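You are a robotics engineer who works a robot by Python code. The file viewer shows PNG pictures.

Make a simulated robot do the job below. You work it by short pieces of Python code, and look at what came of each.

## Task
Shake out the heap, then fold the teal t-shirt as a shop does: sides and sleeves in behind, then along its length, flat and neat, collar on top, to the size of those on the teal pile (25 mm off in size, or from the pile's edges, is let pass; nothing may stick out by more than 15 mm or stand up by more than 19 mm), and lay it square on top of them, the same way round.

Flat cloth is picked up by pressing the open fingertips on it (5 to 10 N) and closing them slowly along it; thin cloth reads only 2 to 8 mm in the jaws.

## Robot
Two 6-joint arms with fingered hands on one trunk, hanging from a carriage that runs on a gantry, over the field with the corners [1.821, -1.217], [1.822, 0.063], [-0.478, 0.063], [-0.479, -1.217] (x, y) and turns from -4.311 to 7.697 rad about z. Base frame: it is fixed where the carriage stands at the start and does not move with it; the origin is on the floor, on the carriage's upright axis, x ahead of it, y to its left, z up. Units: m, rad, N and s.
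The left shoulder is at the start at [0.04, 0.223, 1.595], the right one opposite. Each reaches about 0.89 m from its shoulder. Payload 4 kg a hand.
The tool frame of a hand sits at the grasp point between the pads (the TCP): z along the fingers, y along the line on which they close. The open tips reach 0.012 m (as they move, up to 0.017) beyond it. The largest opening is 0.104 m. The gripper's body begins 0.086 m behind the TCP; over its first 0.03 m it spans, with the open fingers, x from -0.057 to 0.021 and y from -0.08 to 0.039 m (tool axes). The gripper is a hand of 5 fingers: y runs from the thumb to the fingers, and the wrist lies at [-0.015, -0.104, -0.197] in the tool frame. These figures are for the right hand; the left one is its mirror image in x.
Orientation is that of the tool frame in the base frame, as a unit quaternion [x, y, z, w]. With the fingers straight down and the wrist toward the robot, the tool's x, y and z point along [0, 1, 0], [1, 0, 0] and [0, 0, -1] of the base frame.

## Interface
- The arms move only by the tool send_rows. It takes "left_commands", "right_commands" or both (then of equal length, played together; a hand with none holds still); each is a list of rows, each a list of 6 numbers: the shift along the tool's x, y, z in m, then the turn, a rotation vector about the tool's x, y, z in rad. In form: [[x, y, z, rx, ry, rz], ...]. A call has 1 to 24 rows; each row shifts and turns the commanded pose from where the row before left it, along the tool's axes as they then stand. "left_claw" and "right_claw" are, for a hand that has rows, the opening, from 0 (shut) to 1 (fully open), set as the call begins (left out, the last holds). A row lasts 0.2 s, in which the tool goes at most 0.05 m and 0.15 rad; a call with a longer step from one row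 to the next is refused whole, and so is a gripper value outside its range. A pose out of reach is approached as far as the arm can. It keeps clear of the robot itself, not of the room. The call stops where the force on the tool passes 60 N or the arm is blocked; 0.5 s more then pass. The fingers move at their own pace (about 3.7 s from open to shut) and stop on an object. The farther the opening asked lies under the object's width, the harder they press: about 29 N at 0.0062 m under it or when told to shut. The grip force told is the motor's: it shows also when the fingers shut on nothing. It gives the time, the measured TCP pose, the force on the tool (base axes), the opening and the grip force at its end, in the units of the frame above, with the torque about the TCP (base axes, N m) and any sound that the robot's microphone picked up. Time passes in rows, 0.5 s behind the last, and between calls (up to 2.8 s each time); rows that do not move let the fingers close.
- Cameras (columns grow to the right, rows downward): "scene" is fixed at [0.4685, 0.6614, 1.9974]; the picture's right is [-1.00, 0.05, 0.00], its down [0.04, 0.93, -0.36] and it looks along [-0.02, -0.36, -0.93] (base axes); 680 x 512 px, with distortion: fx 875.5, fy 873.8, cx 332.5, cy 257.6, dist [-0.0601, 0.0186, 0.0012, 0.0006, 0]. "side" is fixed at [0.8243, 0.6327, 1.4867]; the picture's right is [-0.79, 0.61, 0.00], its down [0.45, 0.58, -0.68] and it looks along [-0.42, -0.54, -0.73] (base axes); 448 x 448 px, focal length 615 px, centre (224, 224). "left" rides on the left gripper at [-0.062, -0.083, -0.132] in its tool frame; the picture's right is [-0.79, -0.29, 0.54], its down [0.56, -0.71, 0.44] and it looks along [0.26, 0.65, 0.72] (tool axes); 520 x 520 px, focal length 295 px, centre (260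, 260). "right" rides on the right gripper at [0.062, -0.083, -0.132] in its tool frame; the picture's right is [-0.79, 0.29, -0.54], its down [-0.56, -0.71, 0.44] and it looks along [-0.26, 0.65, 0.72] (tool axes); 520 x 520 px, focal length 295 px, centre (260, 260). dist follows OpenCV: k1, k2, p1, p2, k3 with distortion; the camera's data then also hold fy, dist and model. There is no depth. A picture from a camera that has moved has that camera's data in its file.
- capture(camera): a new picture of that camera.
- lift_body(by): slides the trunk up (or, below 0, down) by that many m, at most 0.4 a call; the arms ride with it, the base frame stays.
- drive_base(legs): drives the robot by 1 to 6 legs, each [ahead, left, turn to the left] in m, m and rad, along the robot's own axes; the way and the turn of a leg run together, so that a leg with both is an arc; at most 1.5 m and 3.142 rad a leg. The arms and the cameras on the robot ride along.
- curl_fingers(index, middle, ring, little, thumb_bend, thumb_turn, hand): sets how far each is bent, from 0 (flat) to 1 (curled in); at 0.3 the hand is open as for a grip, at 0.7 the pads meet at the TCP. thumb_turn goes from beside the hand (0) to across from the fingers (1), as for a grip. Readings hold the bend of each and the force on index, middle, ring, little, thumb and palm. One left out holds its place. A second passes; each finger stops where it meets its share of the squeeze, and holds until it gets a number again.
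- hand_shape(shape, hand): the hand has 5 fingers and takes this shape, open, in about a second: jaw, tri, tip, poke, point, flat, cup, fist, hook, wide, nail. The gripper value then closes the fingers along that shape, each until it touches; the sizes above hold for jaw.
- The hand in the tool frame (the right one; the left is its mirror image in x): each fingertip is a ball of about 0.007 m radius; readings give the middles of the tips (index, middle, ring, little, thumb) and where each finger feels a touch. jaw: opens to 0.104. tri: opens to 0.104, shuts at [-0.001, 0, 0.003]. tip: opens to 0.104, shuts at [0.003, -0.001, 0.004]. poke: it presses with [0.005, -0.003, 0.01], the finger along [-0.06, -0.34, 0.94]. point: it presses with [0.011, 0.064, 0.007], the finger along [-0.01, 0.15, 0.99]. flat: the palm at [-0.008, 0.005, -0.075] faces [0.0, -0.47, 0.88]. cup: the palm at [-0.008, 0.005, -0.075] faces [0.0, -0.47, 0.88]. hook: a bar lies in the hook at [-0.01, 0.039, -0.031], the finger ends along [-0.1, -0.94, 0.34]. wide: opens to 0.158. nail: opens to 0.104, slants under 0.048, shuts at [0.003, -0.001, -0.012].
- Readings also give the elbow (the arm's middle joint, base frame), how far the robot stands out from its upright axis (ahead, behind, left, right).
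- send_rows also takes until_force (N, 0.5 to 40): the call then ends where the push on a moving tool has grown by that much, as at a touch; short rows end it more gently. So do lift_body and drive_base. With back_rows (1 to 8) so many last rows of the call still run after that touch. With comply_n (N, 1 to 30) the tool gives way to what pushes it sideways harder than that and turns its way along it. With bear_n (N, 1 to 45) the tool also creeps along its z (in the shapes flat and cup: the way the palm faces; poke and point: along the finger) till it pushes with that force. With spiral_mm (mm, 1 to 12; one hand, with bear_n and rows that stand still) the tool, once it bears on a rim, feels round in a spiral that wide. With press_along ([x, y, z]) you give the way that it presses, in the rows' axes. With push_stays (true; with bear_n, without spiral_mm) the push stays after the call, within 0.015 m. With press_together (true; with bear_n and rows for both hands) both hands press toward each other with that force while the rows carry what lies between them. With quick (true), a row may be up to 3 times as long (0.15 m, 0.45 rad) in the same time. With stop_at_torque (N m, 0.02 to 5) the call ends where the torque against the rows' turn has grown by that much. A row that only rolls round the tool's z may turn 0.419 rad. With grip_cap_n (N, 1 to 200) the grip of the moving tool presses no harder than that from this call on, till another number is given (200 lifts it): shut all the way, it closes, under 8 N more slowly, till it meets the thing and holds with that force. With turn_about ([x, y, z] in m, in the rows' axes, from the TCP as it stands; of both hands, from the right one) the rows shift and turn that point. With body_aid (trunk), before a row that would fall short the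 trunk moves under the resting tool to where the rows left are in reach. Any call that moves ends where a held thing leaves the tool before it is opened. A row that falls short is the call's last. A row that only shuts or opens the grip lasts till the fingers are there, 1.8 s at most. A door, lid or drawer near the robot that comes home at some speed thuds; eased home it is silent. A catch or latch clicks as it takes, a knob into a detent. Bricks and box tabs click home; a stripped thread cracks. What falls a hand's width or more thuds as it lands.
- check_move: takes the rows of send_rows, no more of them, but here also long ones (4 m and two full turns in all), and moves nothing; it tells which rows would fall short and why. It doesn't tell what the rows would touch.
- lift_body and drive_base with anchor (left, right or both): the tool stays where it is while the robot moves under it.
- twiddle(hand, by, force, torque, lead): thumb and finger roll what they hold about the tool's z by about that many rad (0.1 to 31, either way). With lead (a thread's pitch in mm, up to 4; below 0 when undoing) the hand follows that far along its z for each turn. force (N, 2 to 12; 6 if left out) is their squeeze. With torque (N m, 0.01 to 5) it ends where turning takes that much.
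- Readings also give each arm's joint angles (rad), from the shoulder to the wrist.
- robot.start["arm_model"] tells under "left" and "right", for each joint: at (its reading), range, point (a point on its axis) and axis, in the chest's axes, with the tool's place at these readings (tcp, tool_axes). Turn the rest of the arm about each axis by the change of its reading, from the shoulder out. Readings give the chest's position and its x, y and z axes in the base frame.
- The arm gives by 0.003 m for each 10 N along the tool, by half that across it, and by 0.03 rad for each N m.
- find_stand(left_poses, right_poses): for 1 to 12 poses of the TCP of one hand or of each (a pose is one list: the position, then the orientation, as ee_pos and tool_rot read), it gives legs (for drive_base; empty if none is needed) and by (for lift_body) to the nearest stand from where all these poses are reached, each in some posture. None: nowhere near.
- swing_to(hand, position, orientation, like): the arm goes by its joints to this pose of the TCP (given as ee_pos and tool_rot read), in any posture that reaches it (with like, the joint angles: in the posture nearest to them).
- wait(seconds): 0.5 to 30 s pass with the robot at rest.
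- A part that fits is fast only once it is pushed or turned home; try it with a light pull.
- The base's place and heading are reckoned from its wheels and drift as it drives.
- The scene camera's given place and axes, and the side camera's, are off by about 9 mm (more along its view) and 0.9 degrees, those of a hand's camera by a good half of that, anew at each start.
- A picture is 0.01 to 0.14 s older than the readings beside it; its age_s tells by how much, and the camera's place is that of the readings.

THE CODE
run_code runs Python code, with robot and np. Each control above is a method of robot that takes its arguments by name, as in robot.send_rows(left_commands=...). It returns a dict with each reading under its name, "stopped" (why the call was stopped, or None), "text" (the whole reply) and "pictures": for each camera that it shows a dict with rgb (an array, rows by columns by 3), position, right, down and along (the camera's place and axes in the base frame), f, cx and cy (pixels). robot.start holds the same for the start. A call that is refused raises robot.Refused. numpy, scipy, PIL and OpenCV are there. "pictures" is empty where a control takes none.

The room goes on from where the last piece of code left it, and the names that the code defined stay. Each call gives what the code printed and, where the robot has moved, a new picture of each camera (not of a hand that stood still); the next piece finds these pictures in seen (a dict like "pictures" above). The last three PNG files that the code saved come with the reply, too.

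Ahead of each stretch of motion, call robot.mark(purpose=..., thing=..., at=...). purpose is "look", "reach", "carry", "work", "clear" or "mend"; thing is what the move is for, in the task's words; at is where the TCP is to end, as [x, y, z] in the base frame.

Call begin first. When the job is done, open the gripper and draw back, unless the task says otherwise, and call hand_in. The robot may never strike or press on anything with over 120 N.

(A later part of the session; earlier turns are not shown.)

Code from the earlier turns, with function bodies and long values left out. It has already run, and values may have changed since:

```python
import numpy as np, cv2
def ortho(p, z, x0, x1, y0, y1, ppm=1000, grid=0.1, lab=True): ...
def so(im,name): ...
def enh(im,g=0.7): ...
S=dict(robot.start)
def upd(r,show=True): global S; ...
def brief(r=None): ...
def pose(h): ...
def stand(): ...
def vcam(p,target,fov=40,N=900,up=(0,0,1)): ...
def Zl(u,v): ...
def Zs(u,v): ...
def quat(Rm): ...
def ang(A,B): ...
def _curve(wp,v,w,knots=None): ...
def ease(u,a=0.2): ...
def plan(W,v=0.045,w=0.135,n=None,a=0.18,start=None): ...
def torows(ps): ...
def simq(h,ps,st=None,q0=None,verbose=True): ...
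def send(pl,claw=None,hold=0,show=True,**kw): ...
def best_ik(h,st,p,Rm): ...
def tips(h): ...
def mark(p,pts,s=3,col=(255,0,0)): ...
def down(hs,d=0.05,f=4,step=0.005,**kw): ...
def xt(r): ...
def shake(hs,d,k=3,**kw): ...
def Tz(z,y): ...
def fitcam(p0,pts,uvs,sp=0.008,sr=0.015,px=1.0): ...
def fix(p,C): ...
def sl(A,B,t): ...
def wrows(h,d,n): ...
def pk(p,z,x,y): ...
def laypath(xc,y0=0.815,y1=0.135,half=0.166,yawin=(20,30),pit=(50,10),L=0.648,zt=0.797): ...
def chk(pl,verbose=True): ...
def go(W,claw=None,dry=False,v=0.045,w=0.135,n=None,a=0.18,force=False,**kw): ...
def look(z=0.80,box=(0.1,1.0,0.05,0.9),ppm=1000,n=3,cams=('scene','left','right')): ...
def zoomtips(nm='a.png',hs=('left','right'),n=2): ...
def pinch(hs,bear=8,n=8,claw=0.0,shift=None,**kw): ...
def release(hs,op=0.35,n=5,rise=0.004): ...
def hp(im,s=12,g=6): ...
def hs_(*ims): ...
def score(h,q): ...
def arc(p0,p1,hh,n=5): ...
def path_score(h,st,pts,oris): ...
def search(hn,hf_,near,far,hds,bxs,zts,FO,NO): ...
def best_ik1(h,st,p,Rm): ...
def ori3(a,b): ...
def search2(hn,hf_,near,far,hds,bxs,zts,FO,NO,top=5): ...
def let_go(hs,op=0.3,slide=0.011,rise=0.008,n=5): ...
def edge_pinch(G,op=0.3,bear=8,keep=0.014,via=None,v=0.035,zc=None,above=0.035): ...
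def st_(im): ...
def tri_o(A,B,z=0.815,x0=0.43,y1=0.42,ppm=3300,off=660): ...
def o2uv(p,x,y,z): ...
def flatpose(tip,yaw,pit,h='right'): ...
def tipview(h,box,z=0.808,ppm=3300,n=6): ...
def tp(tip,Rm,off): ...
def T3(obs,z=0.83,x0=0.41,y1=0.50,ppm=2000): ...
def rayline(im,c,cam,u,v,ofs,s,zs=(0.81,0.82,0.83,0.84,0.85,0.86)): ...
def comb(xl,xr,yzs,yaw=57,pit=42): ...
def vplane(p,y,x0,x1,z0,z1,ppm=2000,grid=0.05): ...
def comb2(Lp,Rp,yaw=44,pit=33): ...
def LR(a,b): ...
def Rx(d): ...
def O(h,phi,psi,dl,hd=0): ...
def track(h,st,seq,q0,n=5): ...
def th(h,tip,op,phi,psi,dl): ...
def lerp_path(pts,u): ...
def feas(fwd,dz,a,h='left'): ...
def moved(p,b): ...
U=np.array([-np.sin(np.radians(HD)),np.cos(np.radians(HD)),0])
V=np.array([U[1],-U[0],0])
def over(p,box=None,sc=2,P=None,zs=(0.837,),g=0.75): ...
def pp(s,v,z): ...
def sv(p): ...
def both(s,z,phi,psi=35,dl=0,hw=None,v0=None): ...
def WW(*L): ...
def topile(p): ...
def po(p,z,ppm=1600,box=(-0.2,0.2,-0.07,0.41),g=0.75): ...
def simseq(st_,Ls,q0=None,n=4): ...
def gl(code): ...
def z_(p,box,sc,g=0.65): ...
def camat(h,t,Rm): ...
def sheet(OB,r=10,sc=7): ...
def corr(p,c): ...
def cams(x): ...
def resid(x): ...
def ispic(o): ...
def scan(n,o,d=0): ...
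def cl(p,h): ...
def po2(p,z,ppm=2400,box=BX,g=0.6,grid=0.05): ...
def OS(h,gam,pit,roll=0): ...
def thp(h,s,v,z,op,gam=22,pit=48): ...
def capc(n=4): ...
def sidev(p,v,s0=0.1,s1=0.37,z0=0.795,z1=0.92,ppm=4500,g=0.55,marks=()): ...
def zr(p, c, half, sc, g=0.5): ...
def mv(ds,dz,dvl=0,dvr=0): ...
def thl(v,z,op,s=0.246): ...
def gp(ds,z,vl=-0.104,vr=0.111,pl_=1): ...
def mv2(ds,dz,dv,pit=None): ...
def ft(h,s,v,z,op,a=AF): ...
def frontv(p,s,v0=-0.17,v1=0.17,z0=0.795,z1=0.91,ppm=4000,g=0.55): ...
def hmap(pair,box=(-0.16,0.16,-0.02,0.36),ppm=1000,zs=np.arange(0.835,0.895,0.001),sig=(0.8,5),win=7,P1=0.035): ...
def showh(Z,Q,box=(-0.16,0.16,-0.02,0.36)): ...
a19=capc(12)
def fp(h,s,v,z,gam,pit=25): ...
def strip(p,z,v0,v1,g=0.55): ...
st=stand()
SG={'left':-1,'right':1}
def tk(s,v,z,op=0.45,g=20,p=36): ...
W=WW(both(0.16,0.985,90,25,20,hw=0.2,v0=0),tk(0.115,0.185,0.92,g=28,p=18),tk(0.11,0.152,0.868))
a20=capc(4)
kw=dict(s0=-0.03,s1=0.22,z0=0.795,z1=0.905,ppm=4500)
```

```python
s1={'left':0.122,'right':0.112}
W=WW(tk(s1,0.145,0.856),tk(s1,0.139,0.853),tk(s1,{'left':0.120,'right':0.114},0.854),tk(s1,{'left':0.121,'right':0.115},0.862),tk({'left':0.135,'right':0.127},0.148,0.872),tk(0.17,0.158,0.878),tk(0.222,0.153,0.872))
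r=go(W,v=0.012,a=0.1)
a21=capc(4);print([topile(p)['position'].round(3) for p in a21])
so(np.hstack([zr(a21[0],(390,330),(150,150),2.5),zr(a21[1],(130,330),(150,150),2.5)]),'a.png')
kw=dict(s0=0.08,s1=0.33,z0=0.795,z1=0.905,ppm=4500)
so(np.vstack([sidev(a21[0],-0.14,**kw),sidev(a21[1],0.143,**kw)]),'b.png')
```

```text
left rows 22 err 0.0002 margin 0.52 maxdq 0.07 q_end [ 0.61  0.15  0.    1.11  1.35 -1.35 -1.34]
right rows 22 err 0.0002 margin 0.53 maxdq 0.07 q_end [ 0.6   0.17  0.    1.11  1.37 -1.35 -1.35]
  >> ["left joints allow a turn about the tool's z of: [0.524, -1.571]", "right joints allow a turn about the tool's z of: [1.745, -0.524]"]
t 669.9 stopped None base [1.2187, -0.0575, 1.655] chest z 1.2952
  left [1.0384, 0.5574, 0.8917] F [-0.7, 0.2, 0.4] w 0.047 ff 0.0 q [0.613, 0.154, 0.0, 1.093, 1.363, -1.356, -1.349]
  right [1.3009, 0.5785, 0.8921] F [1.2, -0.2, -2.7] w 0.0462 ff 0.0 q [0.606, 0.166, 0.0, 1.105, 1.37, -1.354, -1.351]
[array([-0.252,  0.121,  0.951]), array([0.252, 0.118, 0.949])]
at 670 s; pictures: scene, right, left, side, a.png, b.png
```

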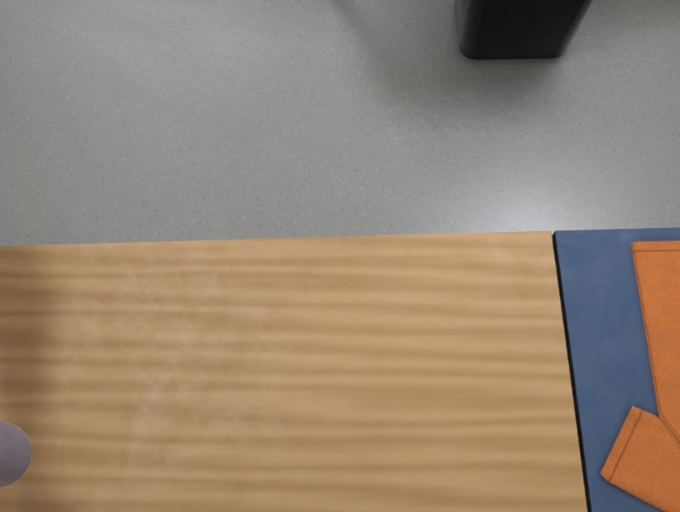

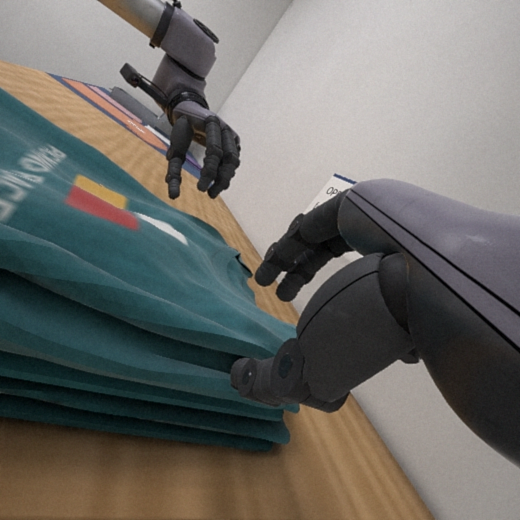

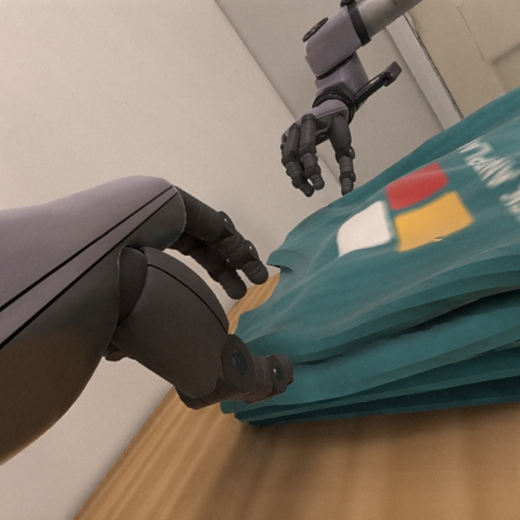

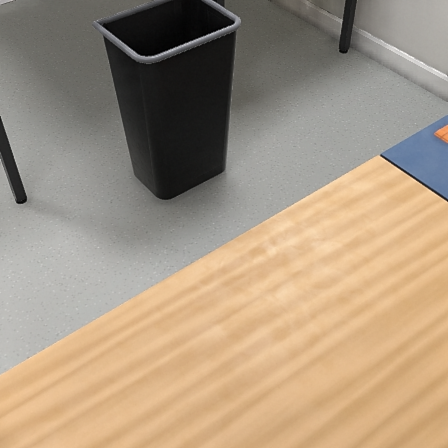

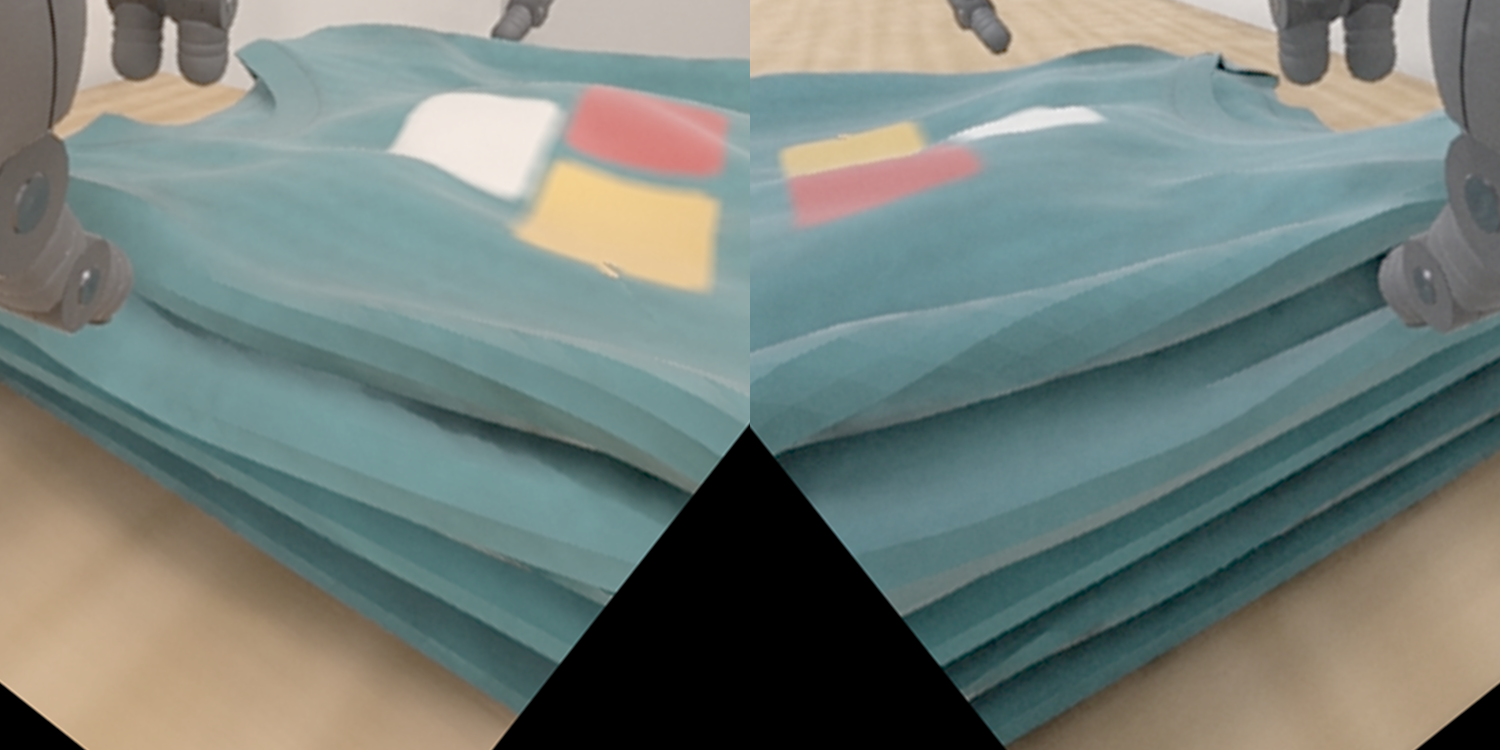

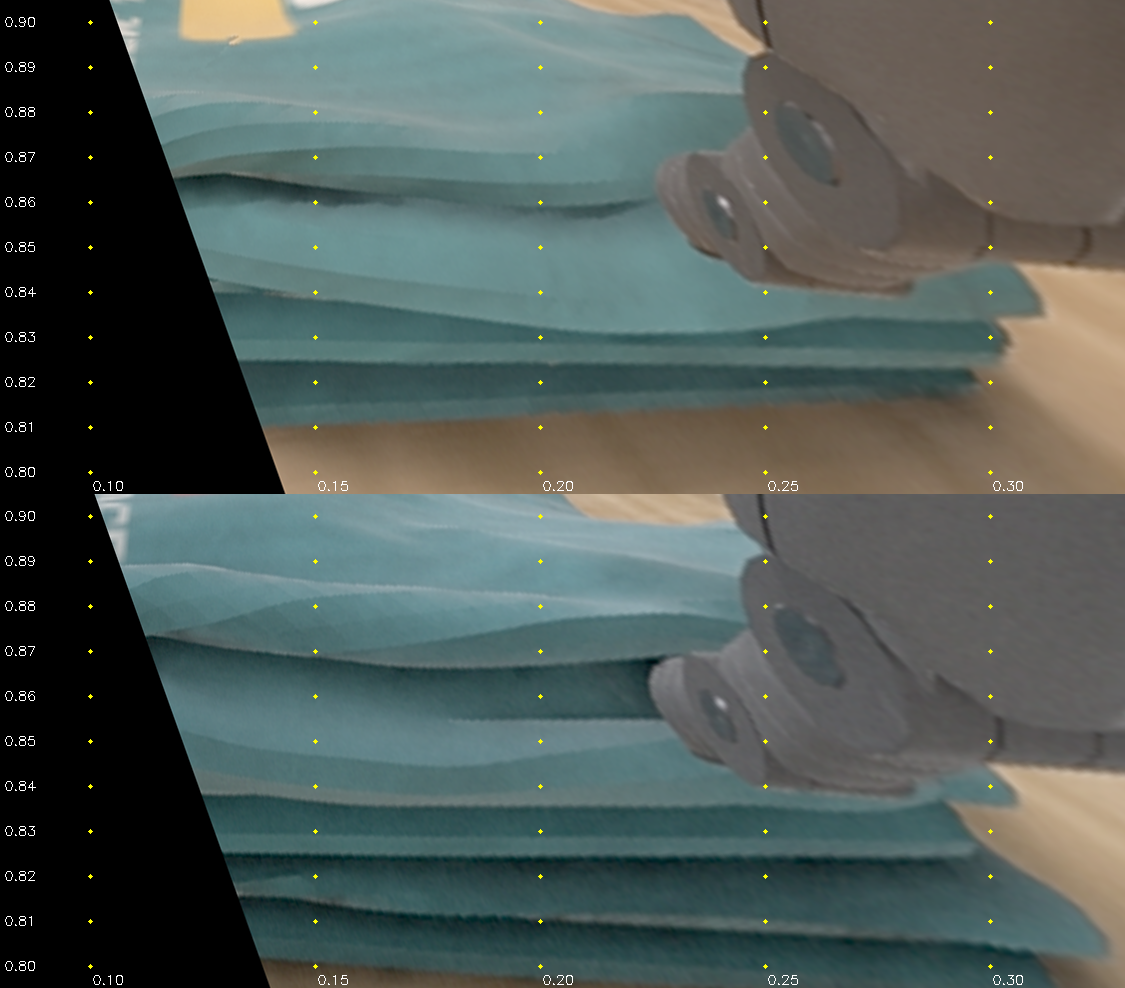

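```python
s2={'left':0.215,'right':0.20}
W=WW(tk(s2,0.147,0.857),tk(s2,0.141,0.8515),tk(s2,0.125,0.852),tk(s2,{'left':0.108,'right':0.110},0.853,p=30))
r=go(W,v=0.009,a=0.12)
for h in SG:print(h,np.array([sv(t) for t in tips(h)]).round(3).tolist(),S[h+'_finger forces'])
a22=capc(5);print([topile(p)['position'].round(3) for p in a22])
so(np.hstack([zr(a22[0],(350,330),(150,150),2.5),zr(a22[1],(170,330),(150,150),2.5)]),'a.png')
kw=dict(s0=0.12,s1=0.30,z0=0.835,z1=0.905,ppm=4000)
so(np.vstack([np.hstack([sidev(a22[1],-0.095,**kw),sidev(a22[0],-0.095,**kw)]),np.hstack([sidev(a22[0],0.10,**kw),sidev(a22[1],0.10,**kw)])]),'b.png')
so(np.hstack([po2(a22[0],0.868,3000,(-0.17,0.05,0.08,0.33)),po2(a22[1],0.872,3000,(-0.05,0.17,0.08,0.33))]),'c.png')
```

```text
left rows 11 err 0.0002 margin 0.43 maxdq 0.07 q_end [ 0.58  0.03  0.    1.15  1.13 -1.33 -1.28]
right rows 11 err 0.0002 margin 0.45 maxdq 0.07 q_end [ 0.52  0.05  0.    1.25  1.14 -1.35 -1.25]
  >> ["left joints allow a turn about the tool's z of: [0.524, -1.047]", "right joints allow a turn about the tool's z of: [1.047, -0.873]"]
t 672.5 stopped None base [1.2187, -0.0575, 1.655] chest z 1.2952
  left [1.0838, 0.555, 0.8706] F [-1.3, -0.1, 0.6] w 0.0466 ff 0.1 q [0.576, 0.03, 0.0, 1.161, 1.129, -1.33, -1.283]
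  right [1.2574, 0.5542, 0.8707] F [1.4, -0.5, -2.5] w 0.0462 ff 0.0 q [0.515, 0.042, 0.0, 1.26, 1.131, -1.344, -1.243]
left [[0.226, -0.057, 0.882], [0.243, -0.062, 0.883], [0.237, -0.126, 0.915], [0.249, -0.139, 0.92], [0.215, -0.11, 0.851]] [0.1, 0.0, 0.0, 0.0, 0.0, 0.0]
right [[0.211, 0.057, 0.883], [0.227, 0.064, 0.882], [0.221, 0.127, 0.915], [0.234, 0.139, 0.92], [0.2, 0.111, 0.852]] [0.1, 0.0, 0.1, 0.1, 0.1, 0.0]
[array([-0.199,  0.116,  0.945]), array([0.199, 0.098, 0.944])]
at 673 s; pictures: scene, right, left, side, a.png, b.png, c.png
```

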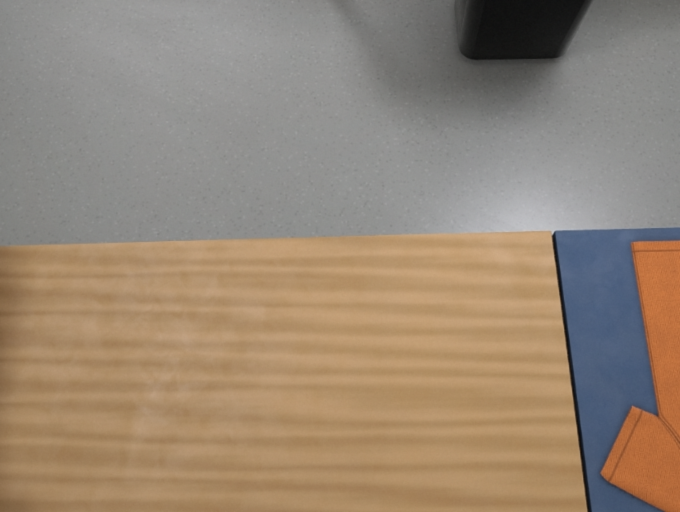

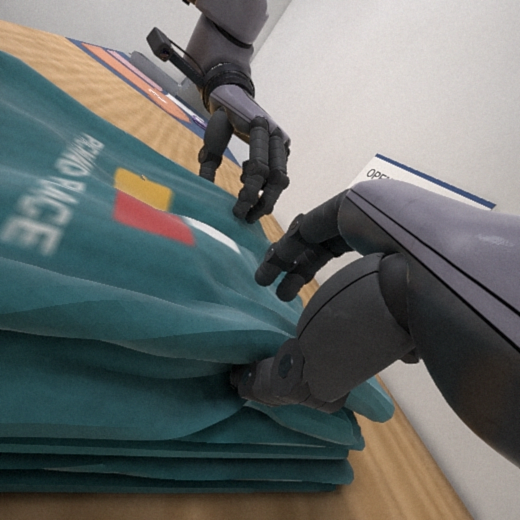

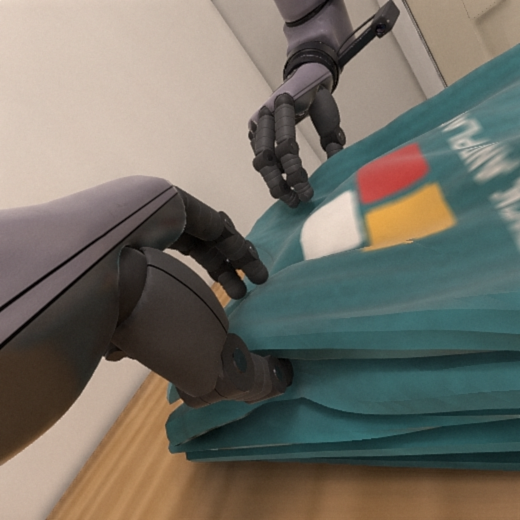

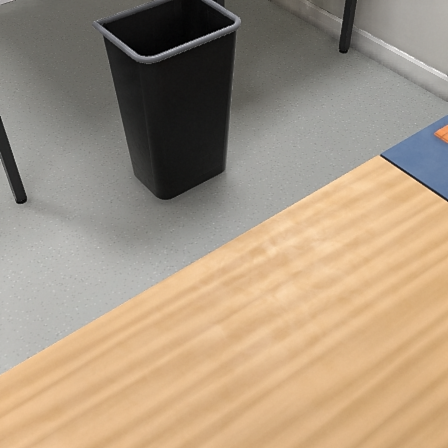

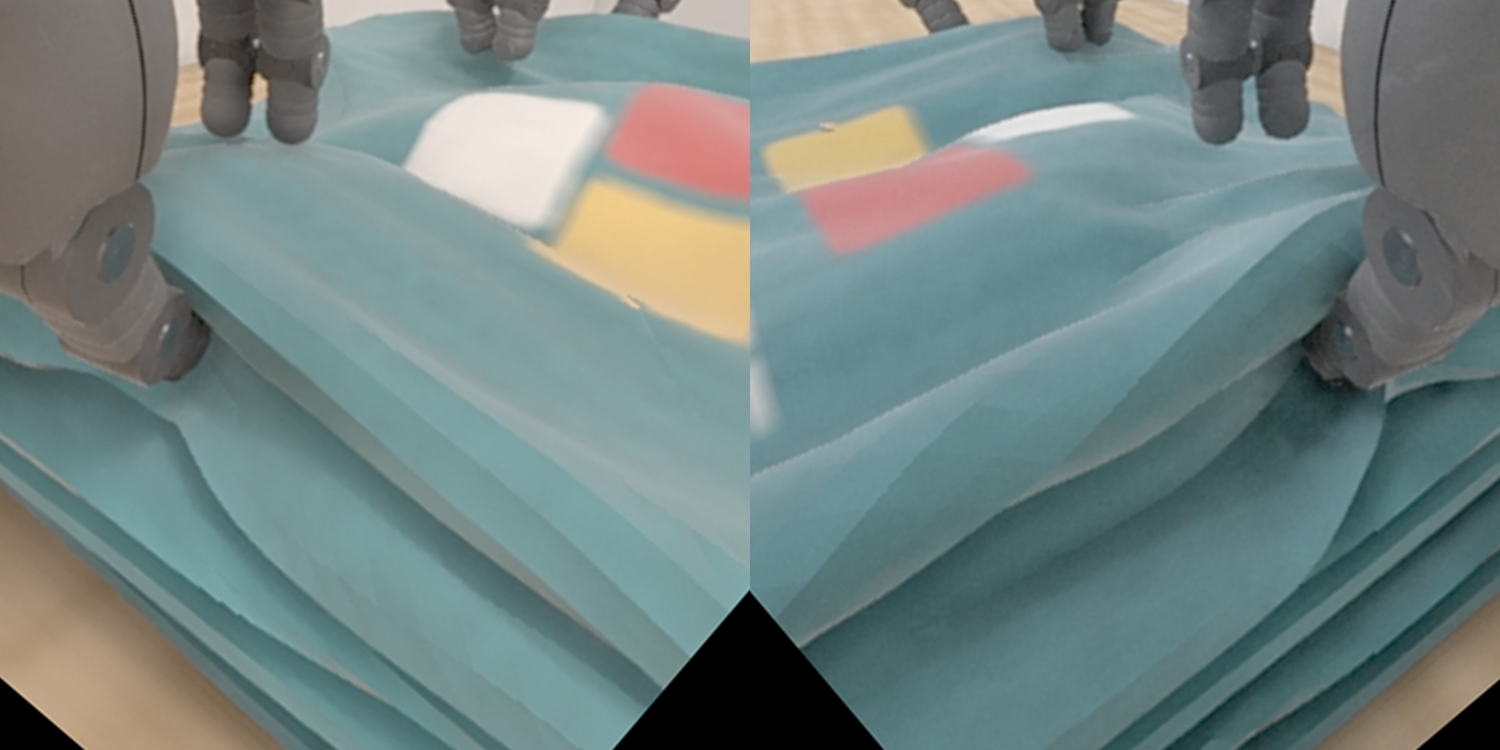

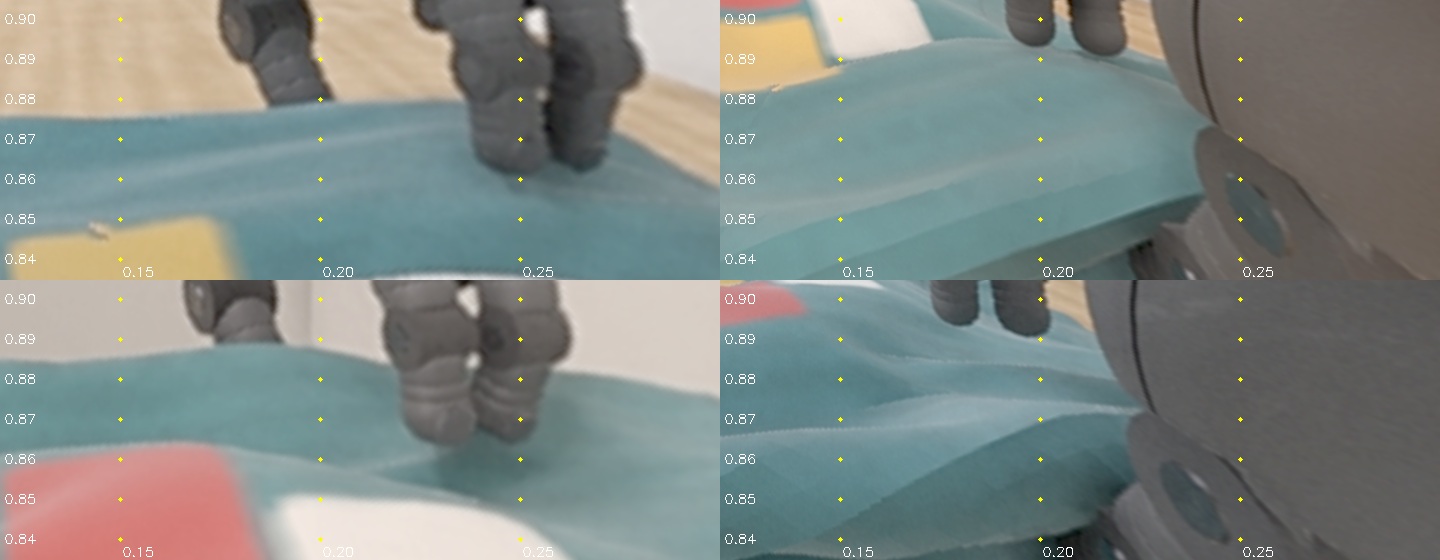

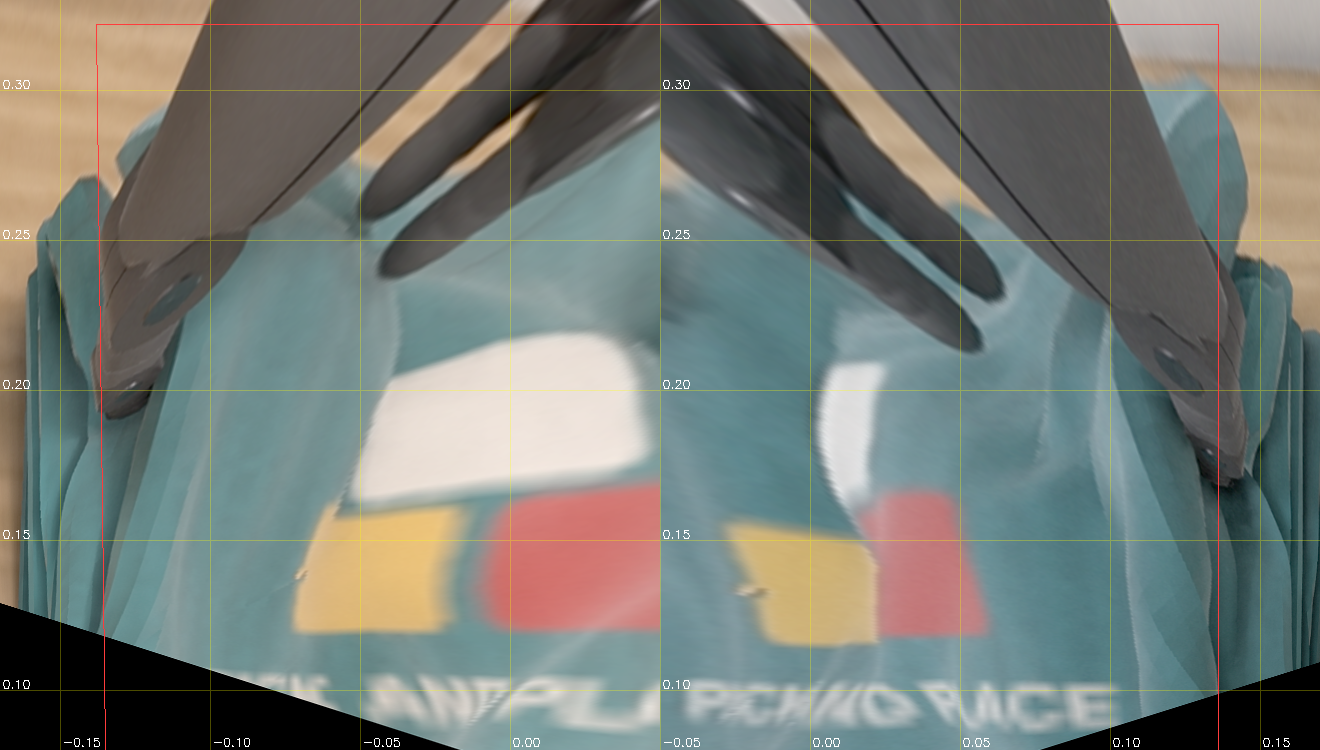

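```python
pl={};ZE={'left':0.864,'right':0.867};ZF={'left':0.876,'right':0.878}
for h in SG:
    ps=[pose(h)];t0_=sv(tips(h)[4]);lastp=30
    for i in range(1,9):
        u=i/8;op=max(0.08,0.45-0.056*i)
        zt=t0_[2]+(ZE[h]-t0_[2])*np.clip((i-1)/5,0,1);zf=0.882+(ZF[h]-0.882)*min(1,i/2)
        pit=np.clip(np.degrees(np.arcsin(min(1,(zf-zt)/(0.013+0.104*op)))),lastp-6,min(33,lastp+6));lastp=pit
        ps.append(thp(h,t0_[0],t0_[1]-SG[h]*0.002*u,zt,op,20,pit))
    pl[h]=ps;print(lastp)
if chk(pl): r=send(pl,claw={'left':0.0,'right':0.0},hold=4)
for h in SG:
    f=np.array(S[h+'_fingertips']);print(h,np.array([sv(t) for t in tips(h)]).round(3).tolist(),'gap',(f[:2,1]-f[4,1]).round(4))
a23=capc(4)
so(np.hstack([zr(a23[0],(350,330),(150,150),2.5),zr(a23[1],(170,330),(150,150),2.5)]),'a.png')
```

```text
33.0
31.06080605973592
  >> ["left joints allow a turn about the tool's z of: [0.698, -1.222]", "right joints allow a turn about the tool's z of: [1.222, -0.873]"]
t 675.5 stopped None base [1.2187, -0.0575, 1.655] chest z 1.2952
  left [1.07, 0.5464, 0.872] F [0.4, 0.3, 0.5] w 0.0 ff 28.9 q [0.548, 0.079, 0.0, 1.18, 1.232, -1.33, -1.306]
  right [1.2733, 0.5493, 0.8749] F [0.5, -0.6, -2.8] w 0.0 ff 28.9 q [0.501, 0.084, 0.0, 1.285, 1.187, -1.363, -1.232]
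left [[0.213, -0.094, 0.87], [0.227, -0.1, 0.869], [0.227, -0.146, 0.918], [0.241, -0.157, 0.922], [0.214, -0.109, 0.862]] gap [0.0153 0.0142]
right [[0.199, 0.094, 0.872], [0.214, 0.1, 0.873], [0.215, 0.147, 0.926], [0.228, 0.157, 0.928], [0.201, 0.108, 0.866]] gap [0.0141 0.0139]
at 676 s; pictures: scene, right, left, side, a.png
```

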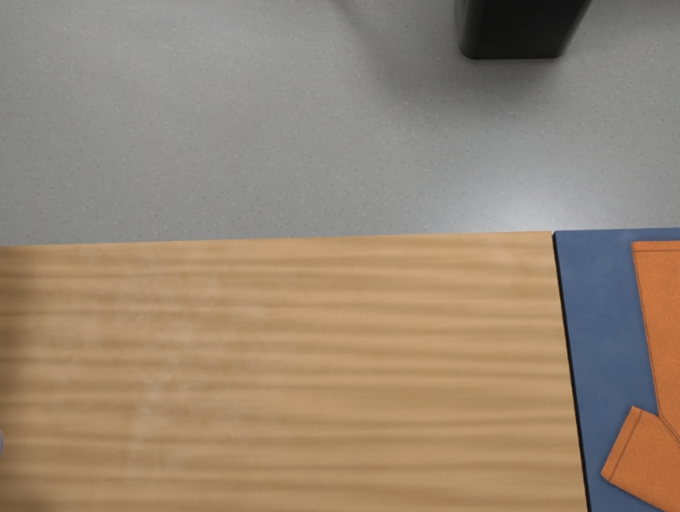

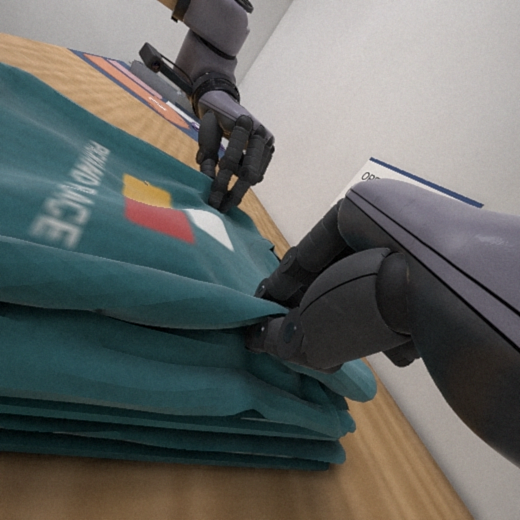

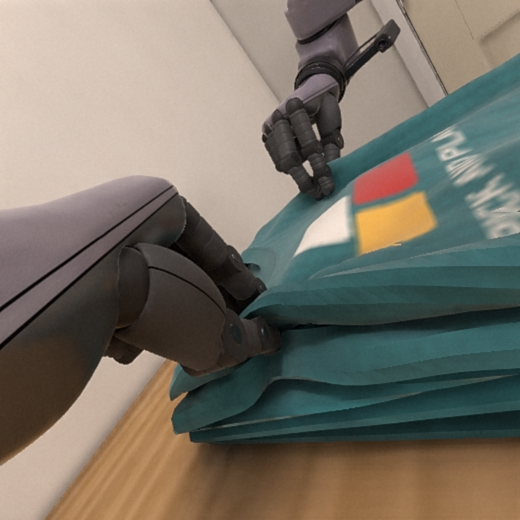

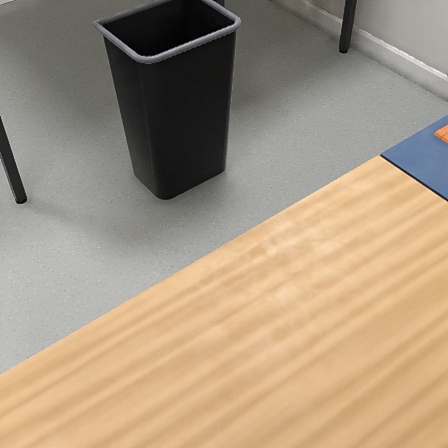

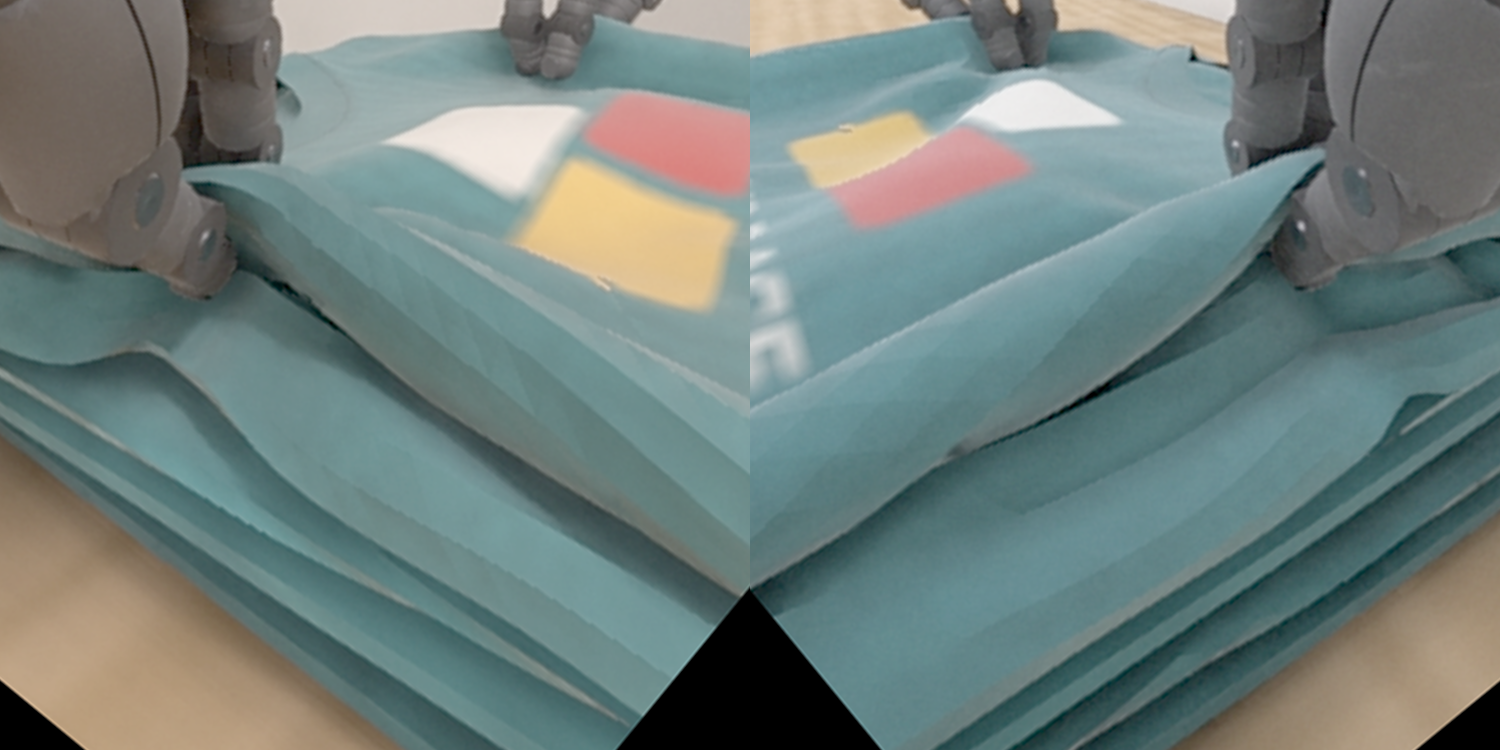

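```python
G0={h:pose(h) for h in SG}
def mv3(ds,dz,dv,pit): return {h:(G0[h][0]+U*ds+V*SG[h]*dv+[0,0,dz],OS(h,20,pit)) for h in SG}
W=WW(mv3(0.001,0.016,0.001,35),mv3(0.002,0.022,0.009,46))
r=go(W,v=0.008,w=0.06)
for h in SG:
    f=np.array(S[h+'_fingertips']);print(h,np.array([sv(t) for t in tips(h)]).round(3).tolist(),'gap',(f[:2,1]-f[4,1]).round(4))
a24=capc(4)
so(np.hstack([zr(a24[0],(350,330),(150,170),2.5),zr(a24[1],(170,330),(150,170),2.5)]),'a.png')
kw=dict(s0=0.08,s1=0.33,z0=0.795,z1=0.905,ppm=4500)
so(np.vstack([sidev(a24[0],-0.14,**kw),sidev(a24[1],0.143,**kw)]),'b.png');print([topile(p)['position'].round(3) for p in a24])
```

```text
left rows 7 err 0.0001 margin 0.48 maxdq 0.08 q_end [ 0.56  0.16  0.    1.09  1.56 -1.31 -1.45]
right rows 7 err 0.0002 margin 0.49 maxdq 0.08 q_end [ 0.5   0.18  0.    1.19  1.57 -1.31 -1.41]
  >> ["left joints allow a turn about the tool's z of: [0.524, -1.571]", "right joints allow a turn about the tool's z of: [1.571, -0.873]"]
t 677.7 stopped None base [1.2187, -0.0575, 1.655] chest z 1.2953
  left [1.0608, 0.5481, 0.8938] F [1.2, 0.3, -0.2] w 0.0 ff 29.3 q [0.559, 0.159, 0.0, 1.084, 1.56, -1.309, -1.459]
  right [1.2826, 0.5515, 0.8972] F [-0.4, -0.7, -3.8] w 0.0 ff 29.0 q [0.499, 0.183, 0.0, 1.183, 1.578, -1.314, -1.419]
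left [[0.215, -0.103, 0.893], [0.23, -0.108, 0.891], [0.227, -0.166, 0.936], [0.24, -0.177, 0.937], [0.218, -0.115, 0.882]] gap [0.0153 0.0142]
right [[0.201, 0.103, 0.896], [0.216, 0.109, 0.897], [0.212, 0.17, 0.939], [0.226, 0.179, 0.941], [0.204, 0.115, 0.888]] gap [0.0141 0.0139]
[array([-0.237,  0.107,  0.926]), array([0.24 , 0.09 , 0.927])]
at 678 s; pictures: scene, right, left, side, a.png, b.png
```

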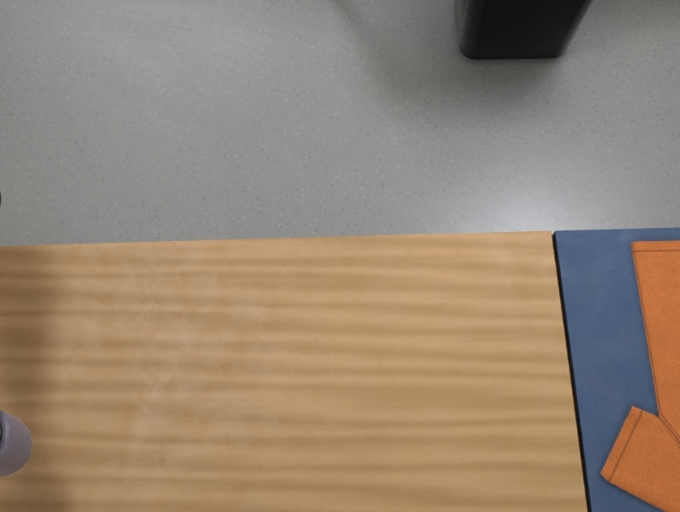

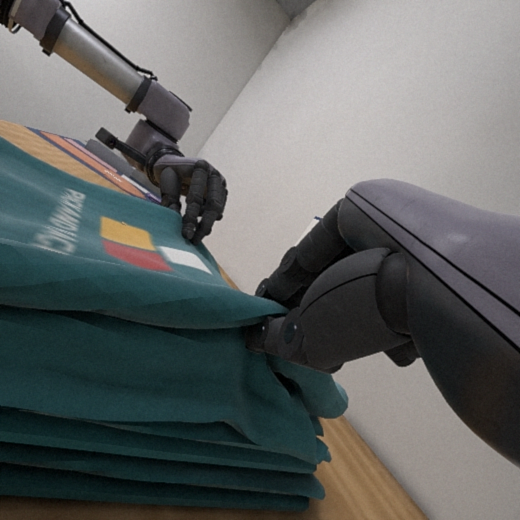

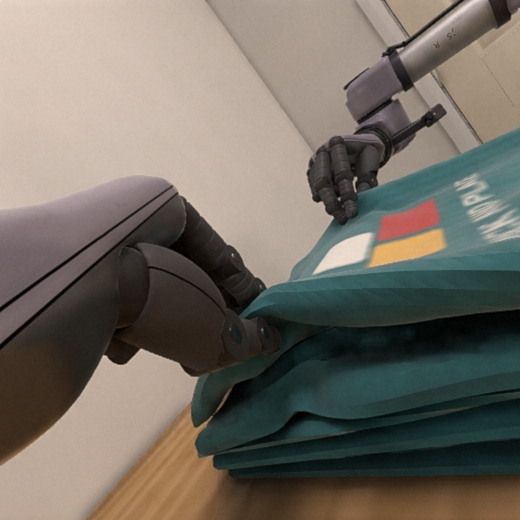

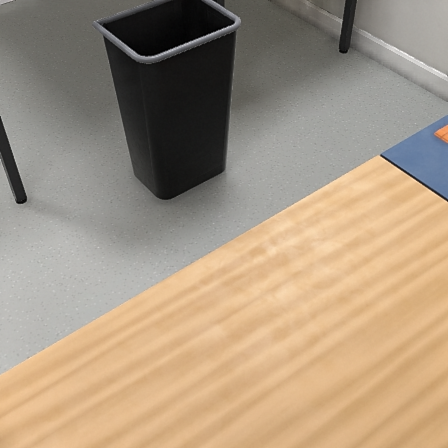

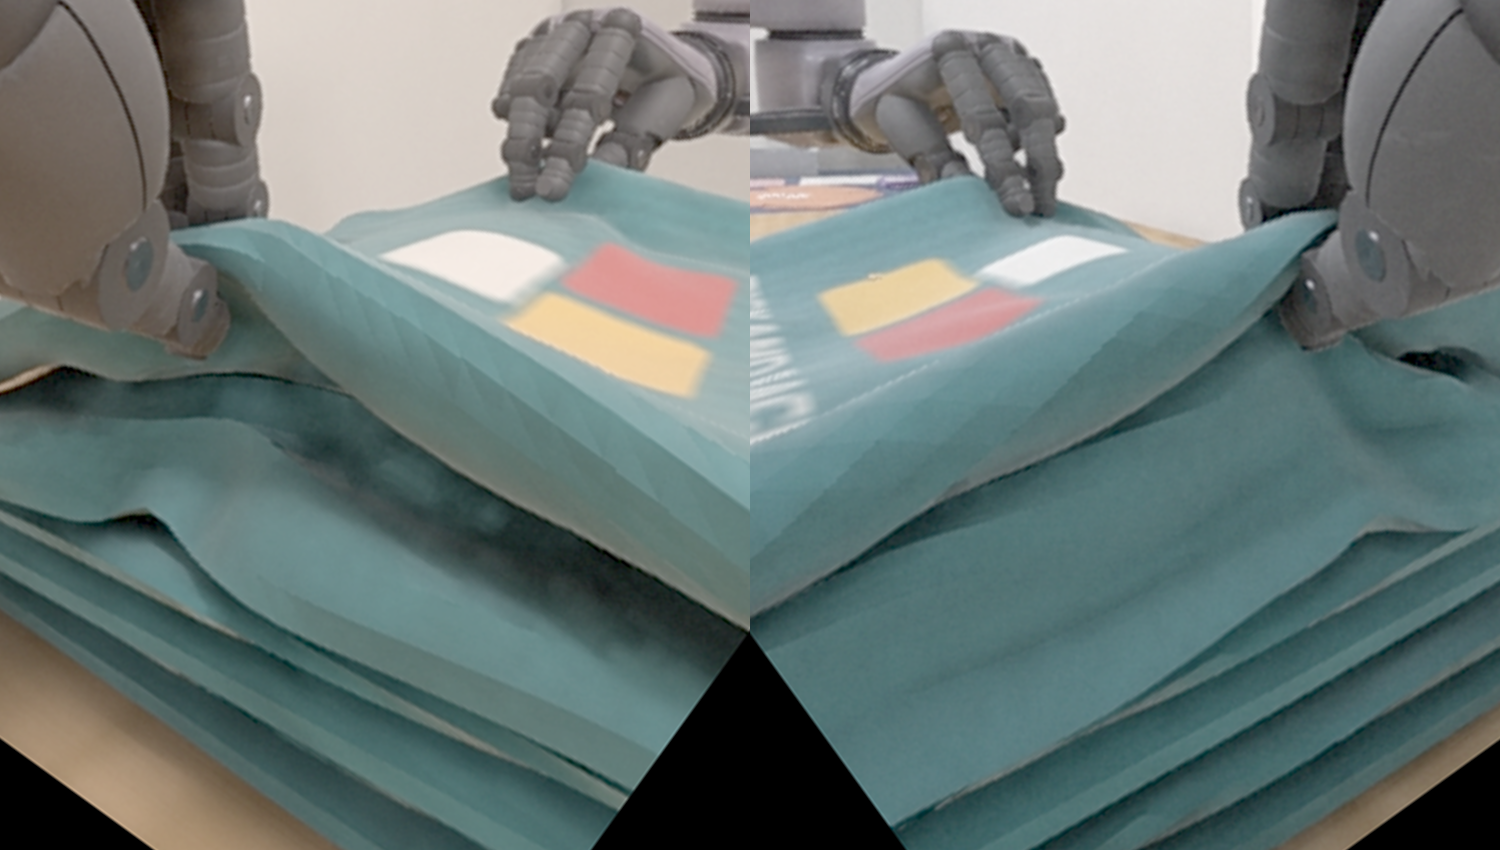

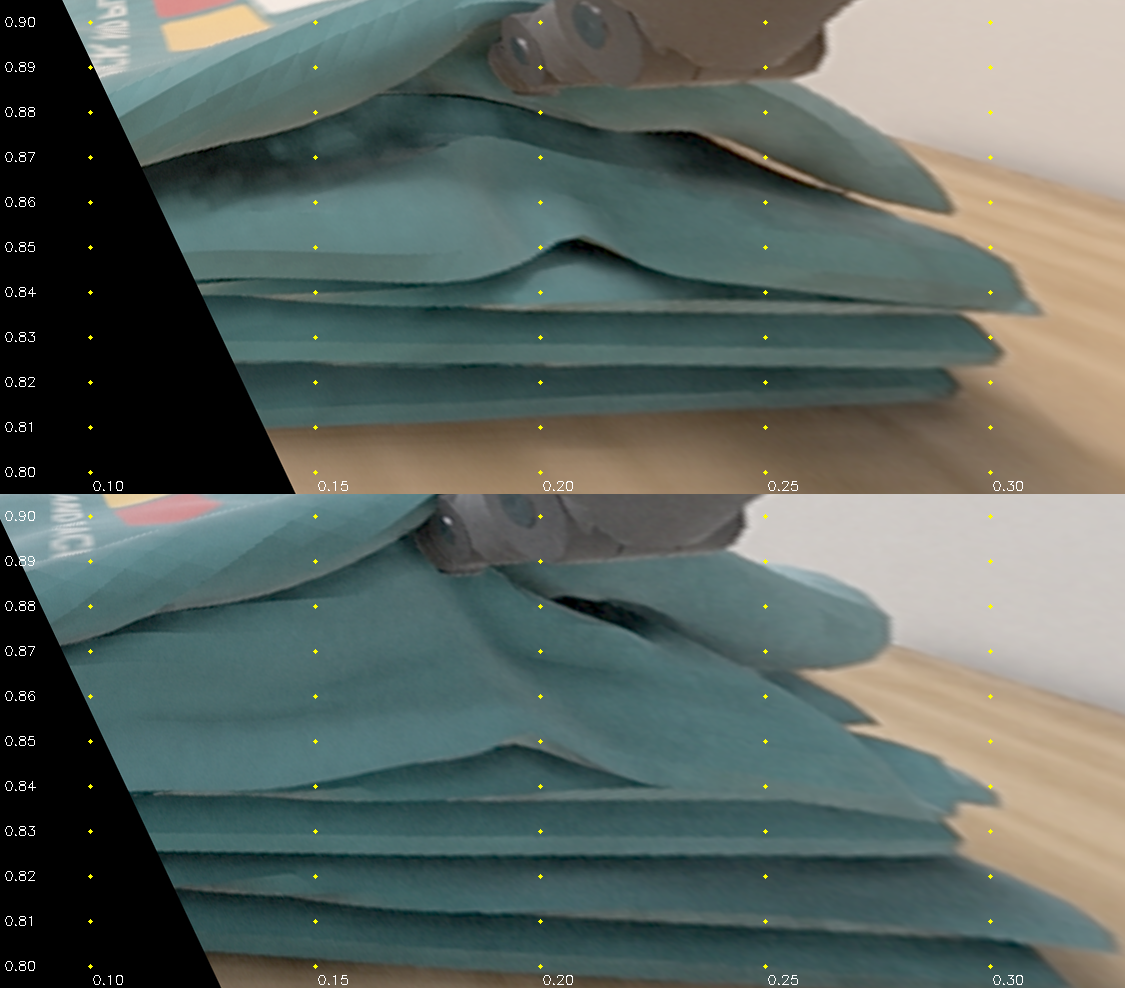

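```python
G0={h:pose(h) for h in SG}
def mv4(dz,dv,pit,ds=0,g=20):
    f=lambda a,h:a[h] if isinstance(a,dict) else a
    return {h:(G0[h][0]+U*ds+V*SG[h]*f(dv,h)+[0,0,f(dz,h)],OS(h,g,pit)) for h in SG}
r=go(WW(mv4({'left':-0.012,'right':-0.014},{'left':0.001,'right':-0.002},48)),v=0.007,show=False)
G0={h:pose(h) for h in SG}
pl={h:[G0[h]] for h in SG}
for i in range(1,7):
    m=mv4(0.004*i/6,0.012*i/6,48)
    for h in SG:pl[h].append(m[h])
TOP=lambda s:{h:(pp(s,SG[h]*0.155,0.985),OS(h,35,-8)) for h in SG}
c_=TOP(0.235);so(np.hstack([over(camat(h,*c_[h]),sc=0.7,zs=(0.86,)) for h in c_]),'a.png');print([topile(camat(h,*c_[h]))['position'].round(3) for h in SG])
p2=plan(WW(mv4(0.008,0.04,46),mv4(0.05,0.055,30,0.01,25)),v=0.018,w=0.1,start={h:pl[h][-1] for h in SG})
for h in SG:pl[h]+=p2[h][1:];simq(h,pl[h])
robot.mark(purpose='clear',thing='the folded teal t-shirt',at=pp(0.22,0,0.935).tolist())
if chk(pl): r=send(pl,claw={'left':0.4,'right':0.4})
a25=capc(5);print([topile(p)['position'].round(3) for p in a25])
so(np.hstack([zr(a25[0],(380,350),(150,170),2.5),zr(a25[1],(140,350),(150,170),2.5)]),'b.png')
so(np.hstack([po2(a25[0],0.85,2000,(-0.19,0.19,0.0,0.39)),po2(a25[1],0.85,2000,(-0.19,0.19,0.0,0.39))]),'c.png')
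```

```text
left rows 3 err 0.0002 margin 0.56 maxdq 0.04 q_end [ 0.58  0.16  0.    0.99  1.61 -1.31 -1.54]
right rows 3 err 0.0001 margin 0.58 maxdq 0.03 q_end [ 0.51  0.18  0.    1.11  1.62 -1.31 -1.5 ]
[array([-0.172,  0.147,  1.128]), array([0.171, 0.149, 1.128])]
left rows 12 err 0.0002 margin 0.56 maxdq 0.13 q_end [ 0.56  0.2   0.    1.35  1.23 -1.37 -1.09]
right rows 12 err 0.0002 margin 0.58 maxdq 0.13 q_end [ 0.51  0.22  0.    1.44  1.24 -1.37 -1.06]
  >> ["left joints allow a turn about the tool's z of: [1.047, -1.745]", "right joints allow a turn about the tool's z of: [1.571, -1.745]"]
t 682.8 stopped None base [1.2187, -0.0575, 1.655] chest z 1.2952
  left [1.0038, 0.5529, 0.9317] F [-0.6, 0.4, 0.2] w 0.0419 ff 0.2 q [0.553, 0.195, 0.0, 1.363, 1.223, -1.368, -1.089]
  right [1.3325, 0.5663, 0.933] F [0.9, -0.5, -2.3] w 0.0422 ff 0.1 q [0.503, 0.213, 0.0, 1.443, 1.234, -1.367, -1.052]
[array([-0.269,  0.111,  1.006]), array([0.265, 0.095, 1.006])]
at 683 s; pictures: scene, right, left, side, a.png, b.png, c.png
```

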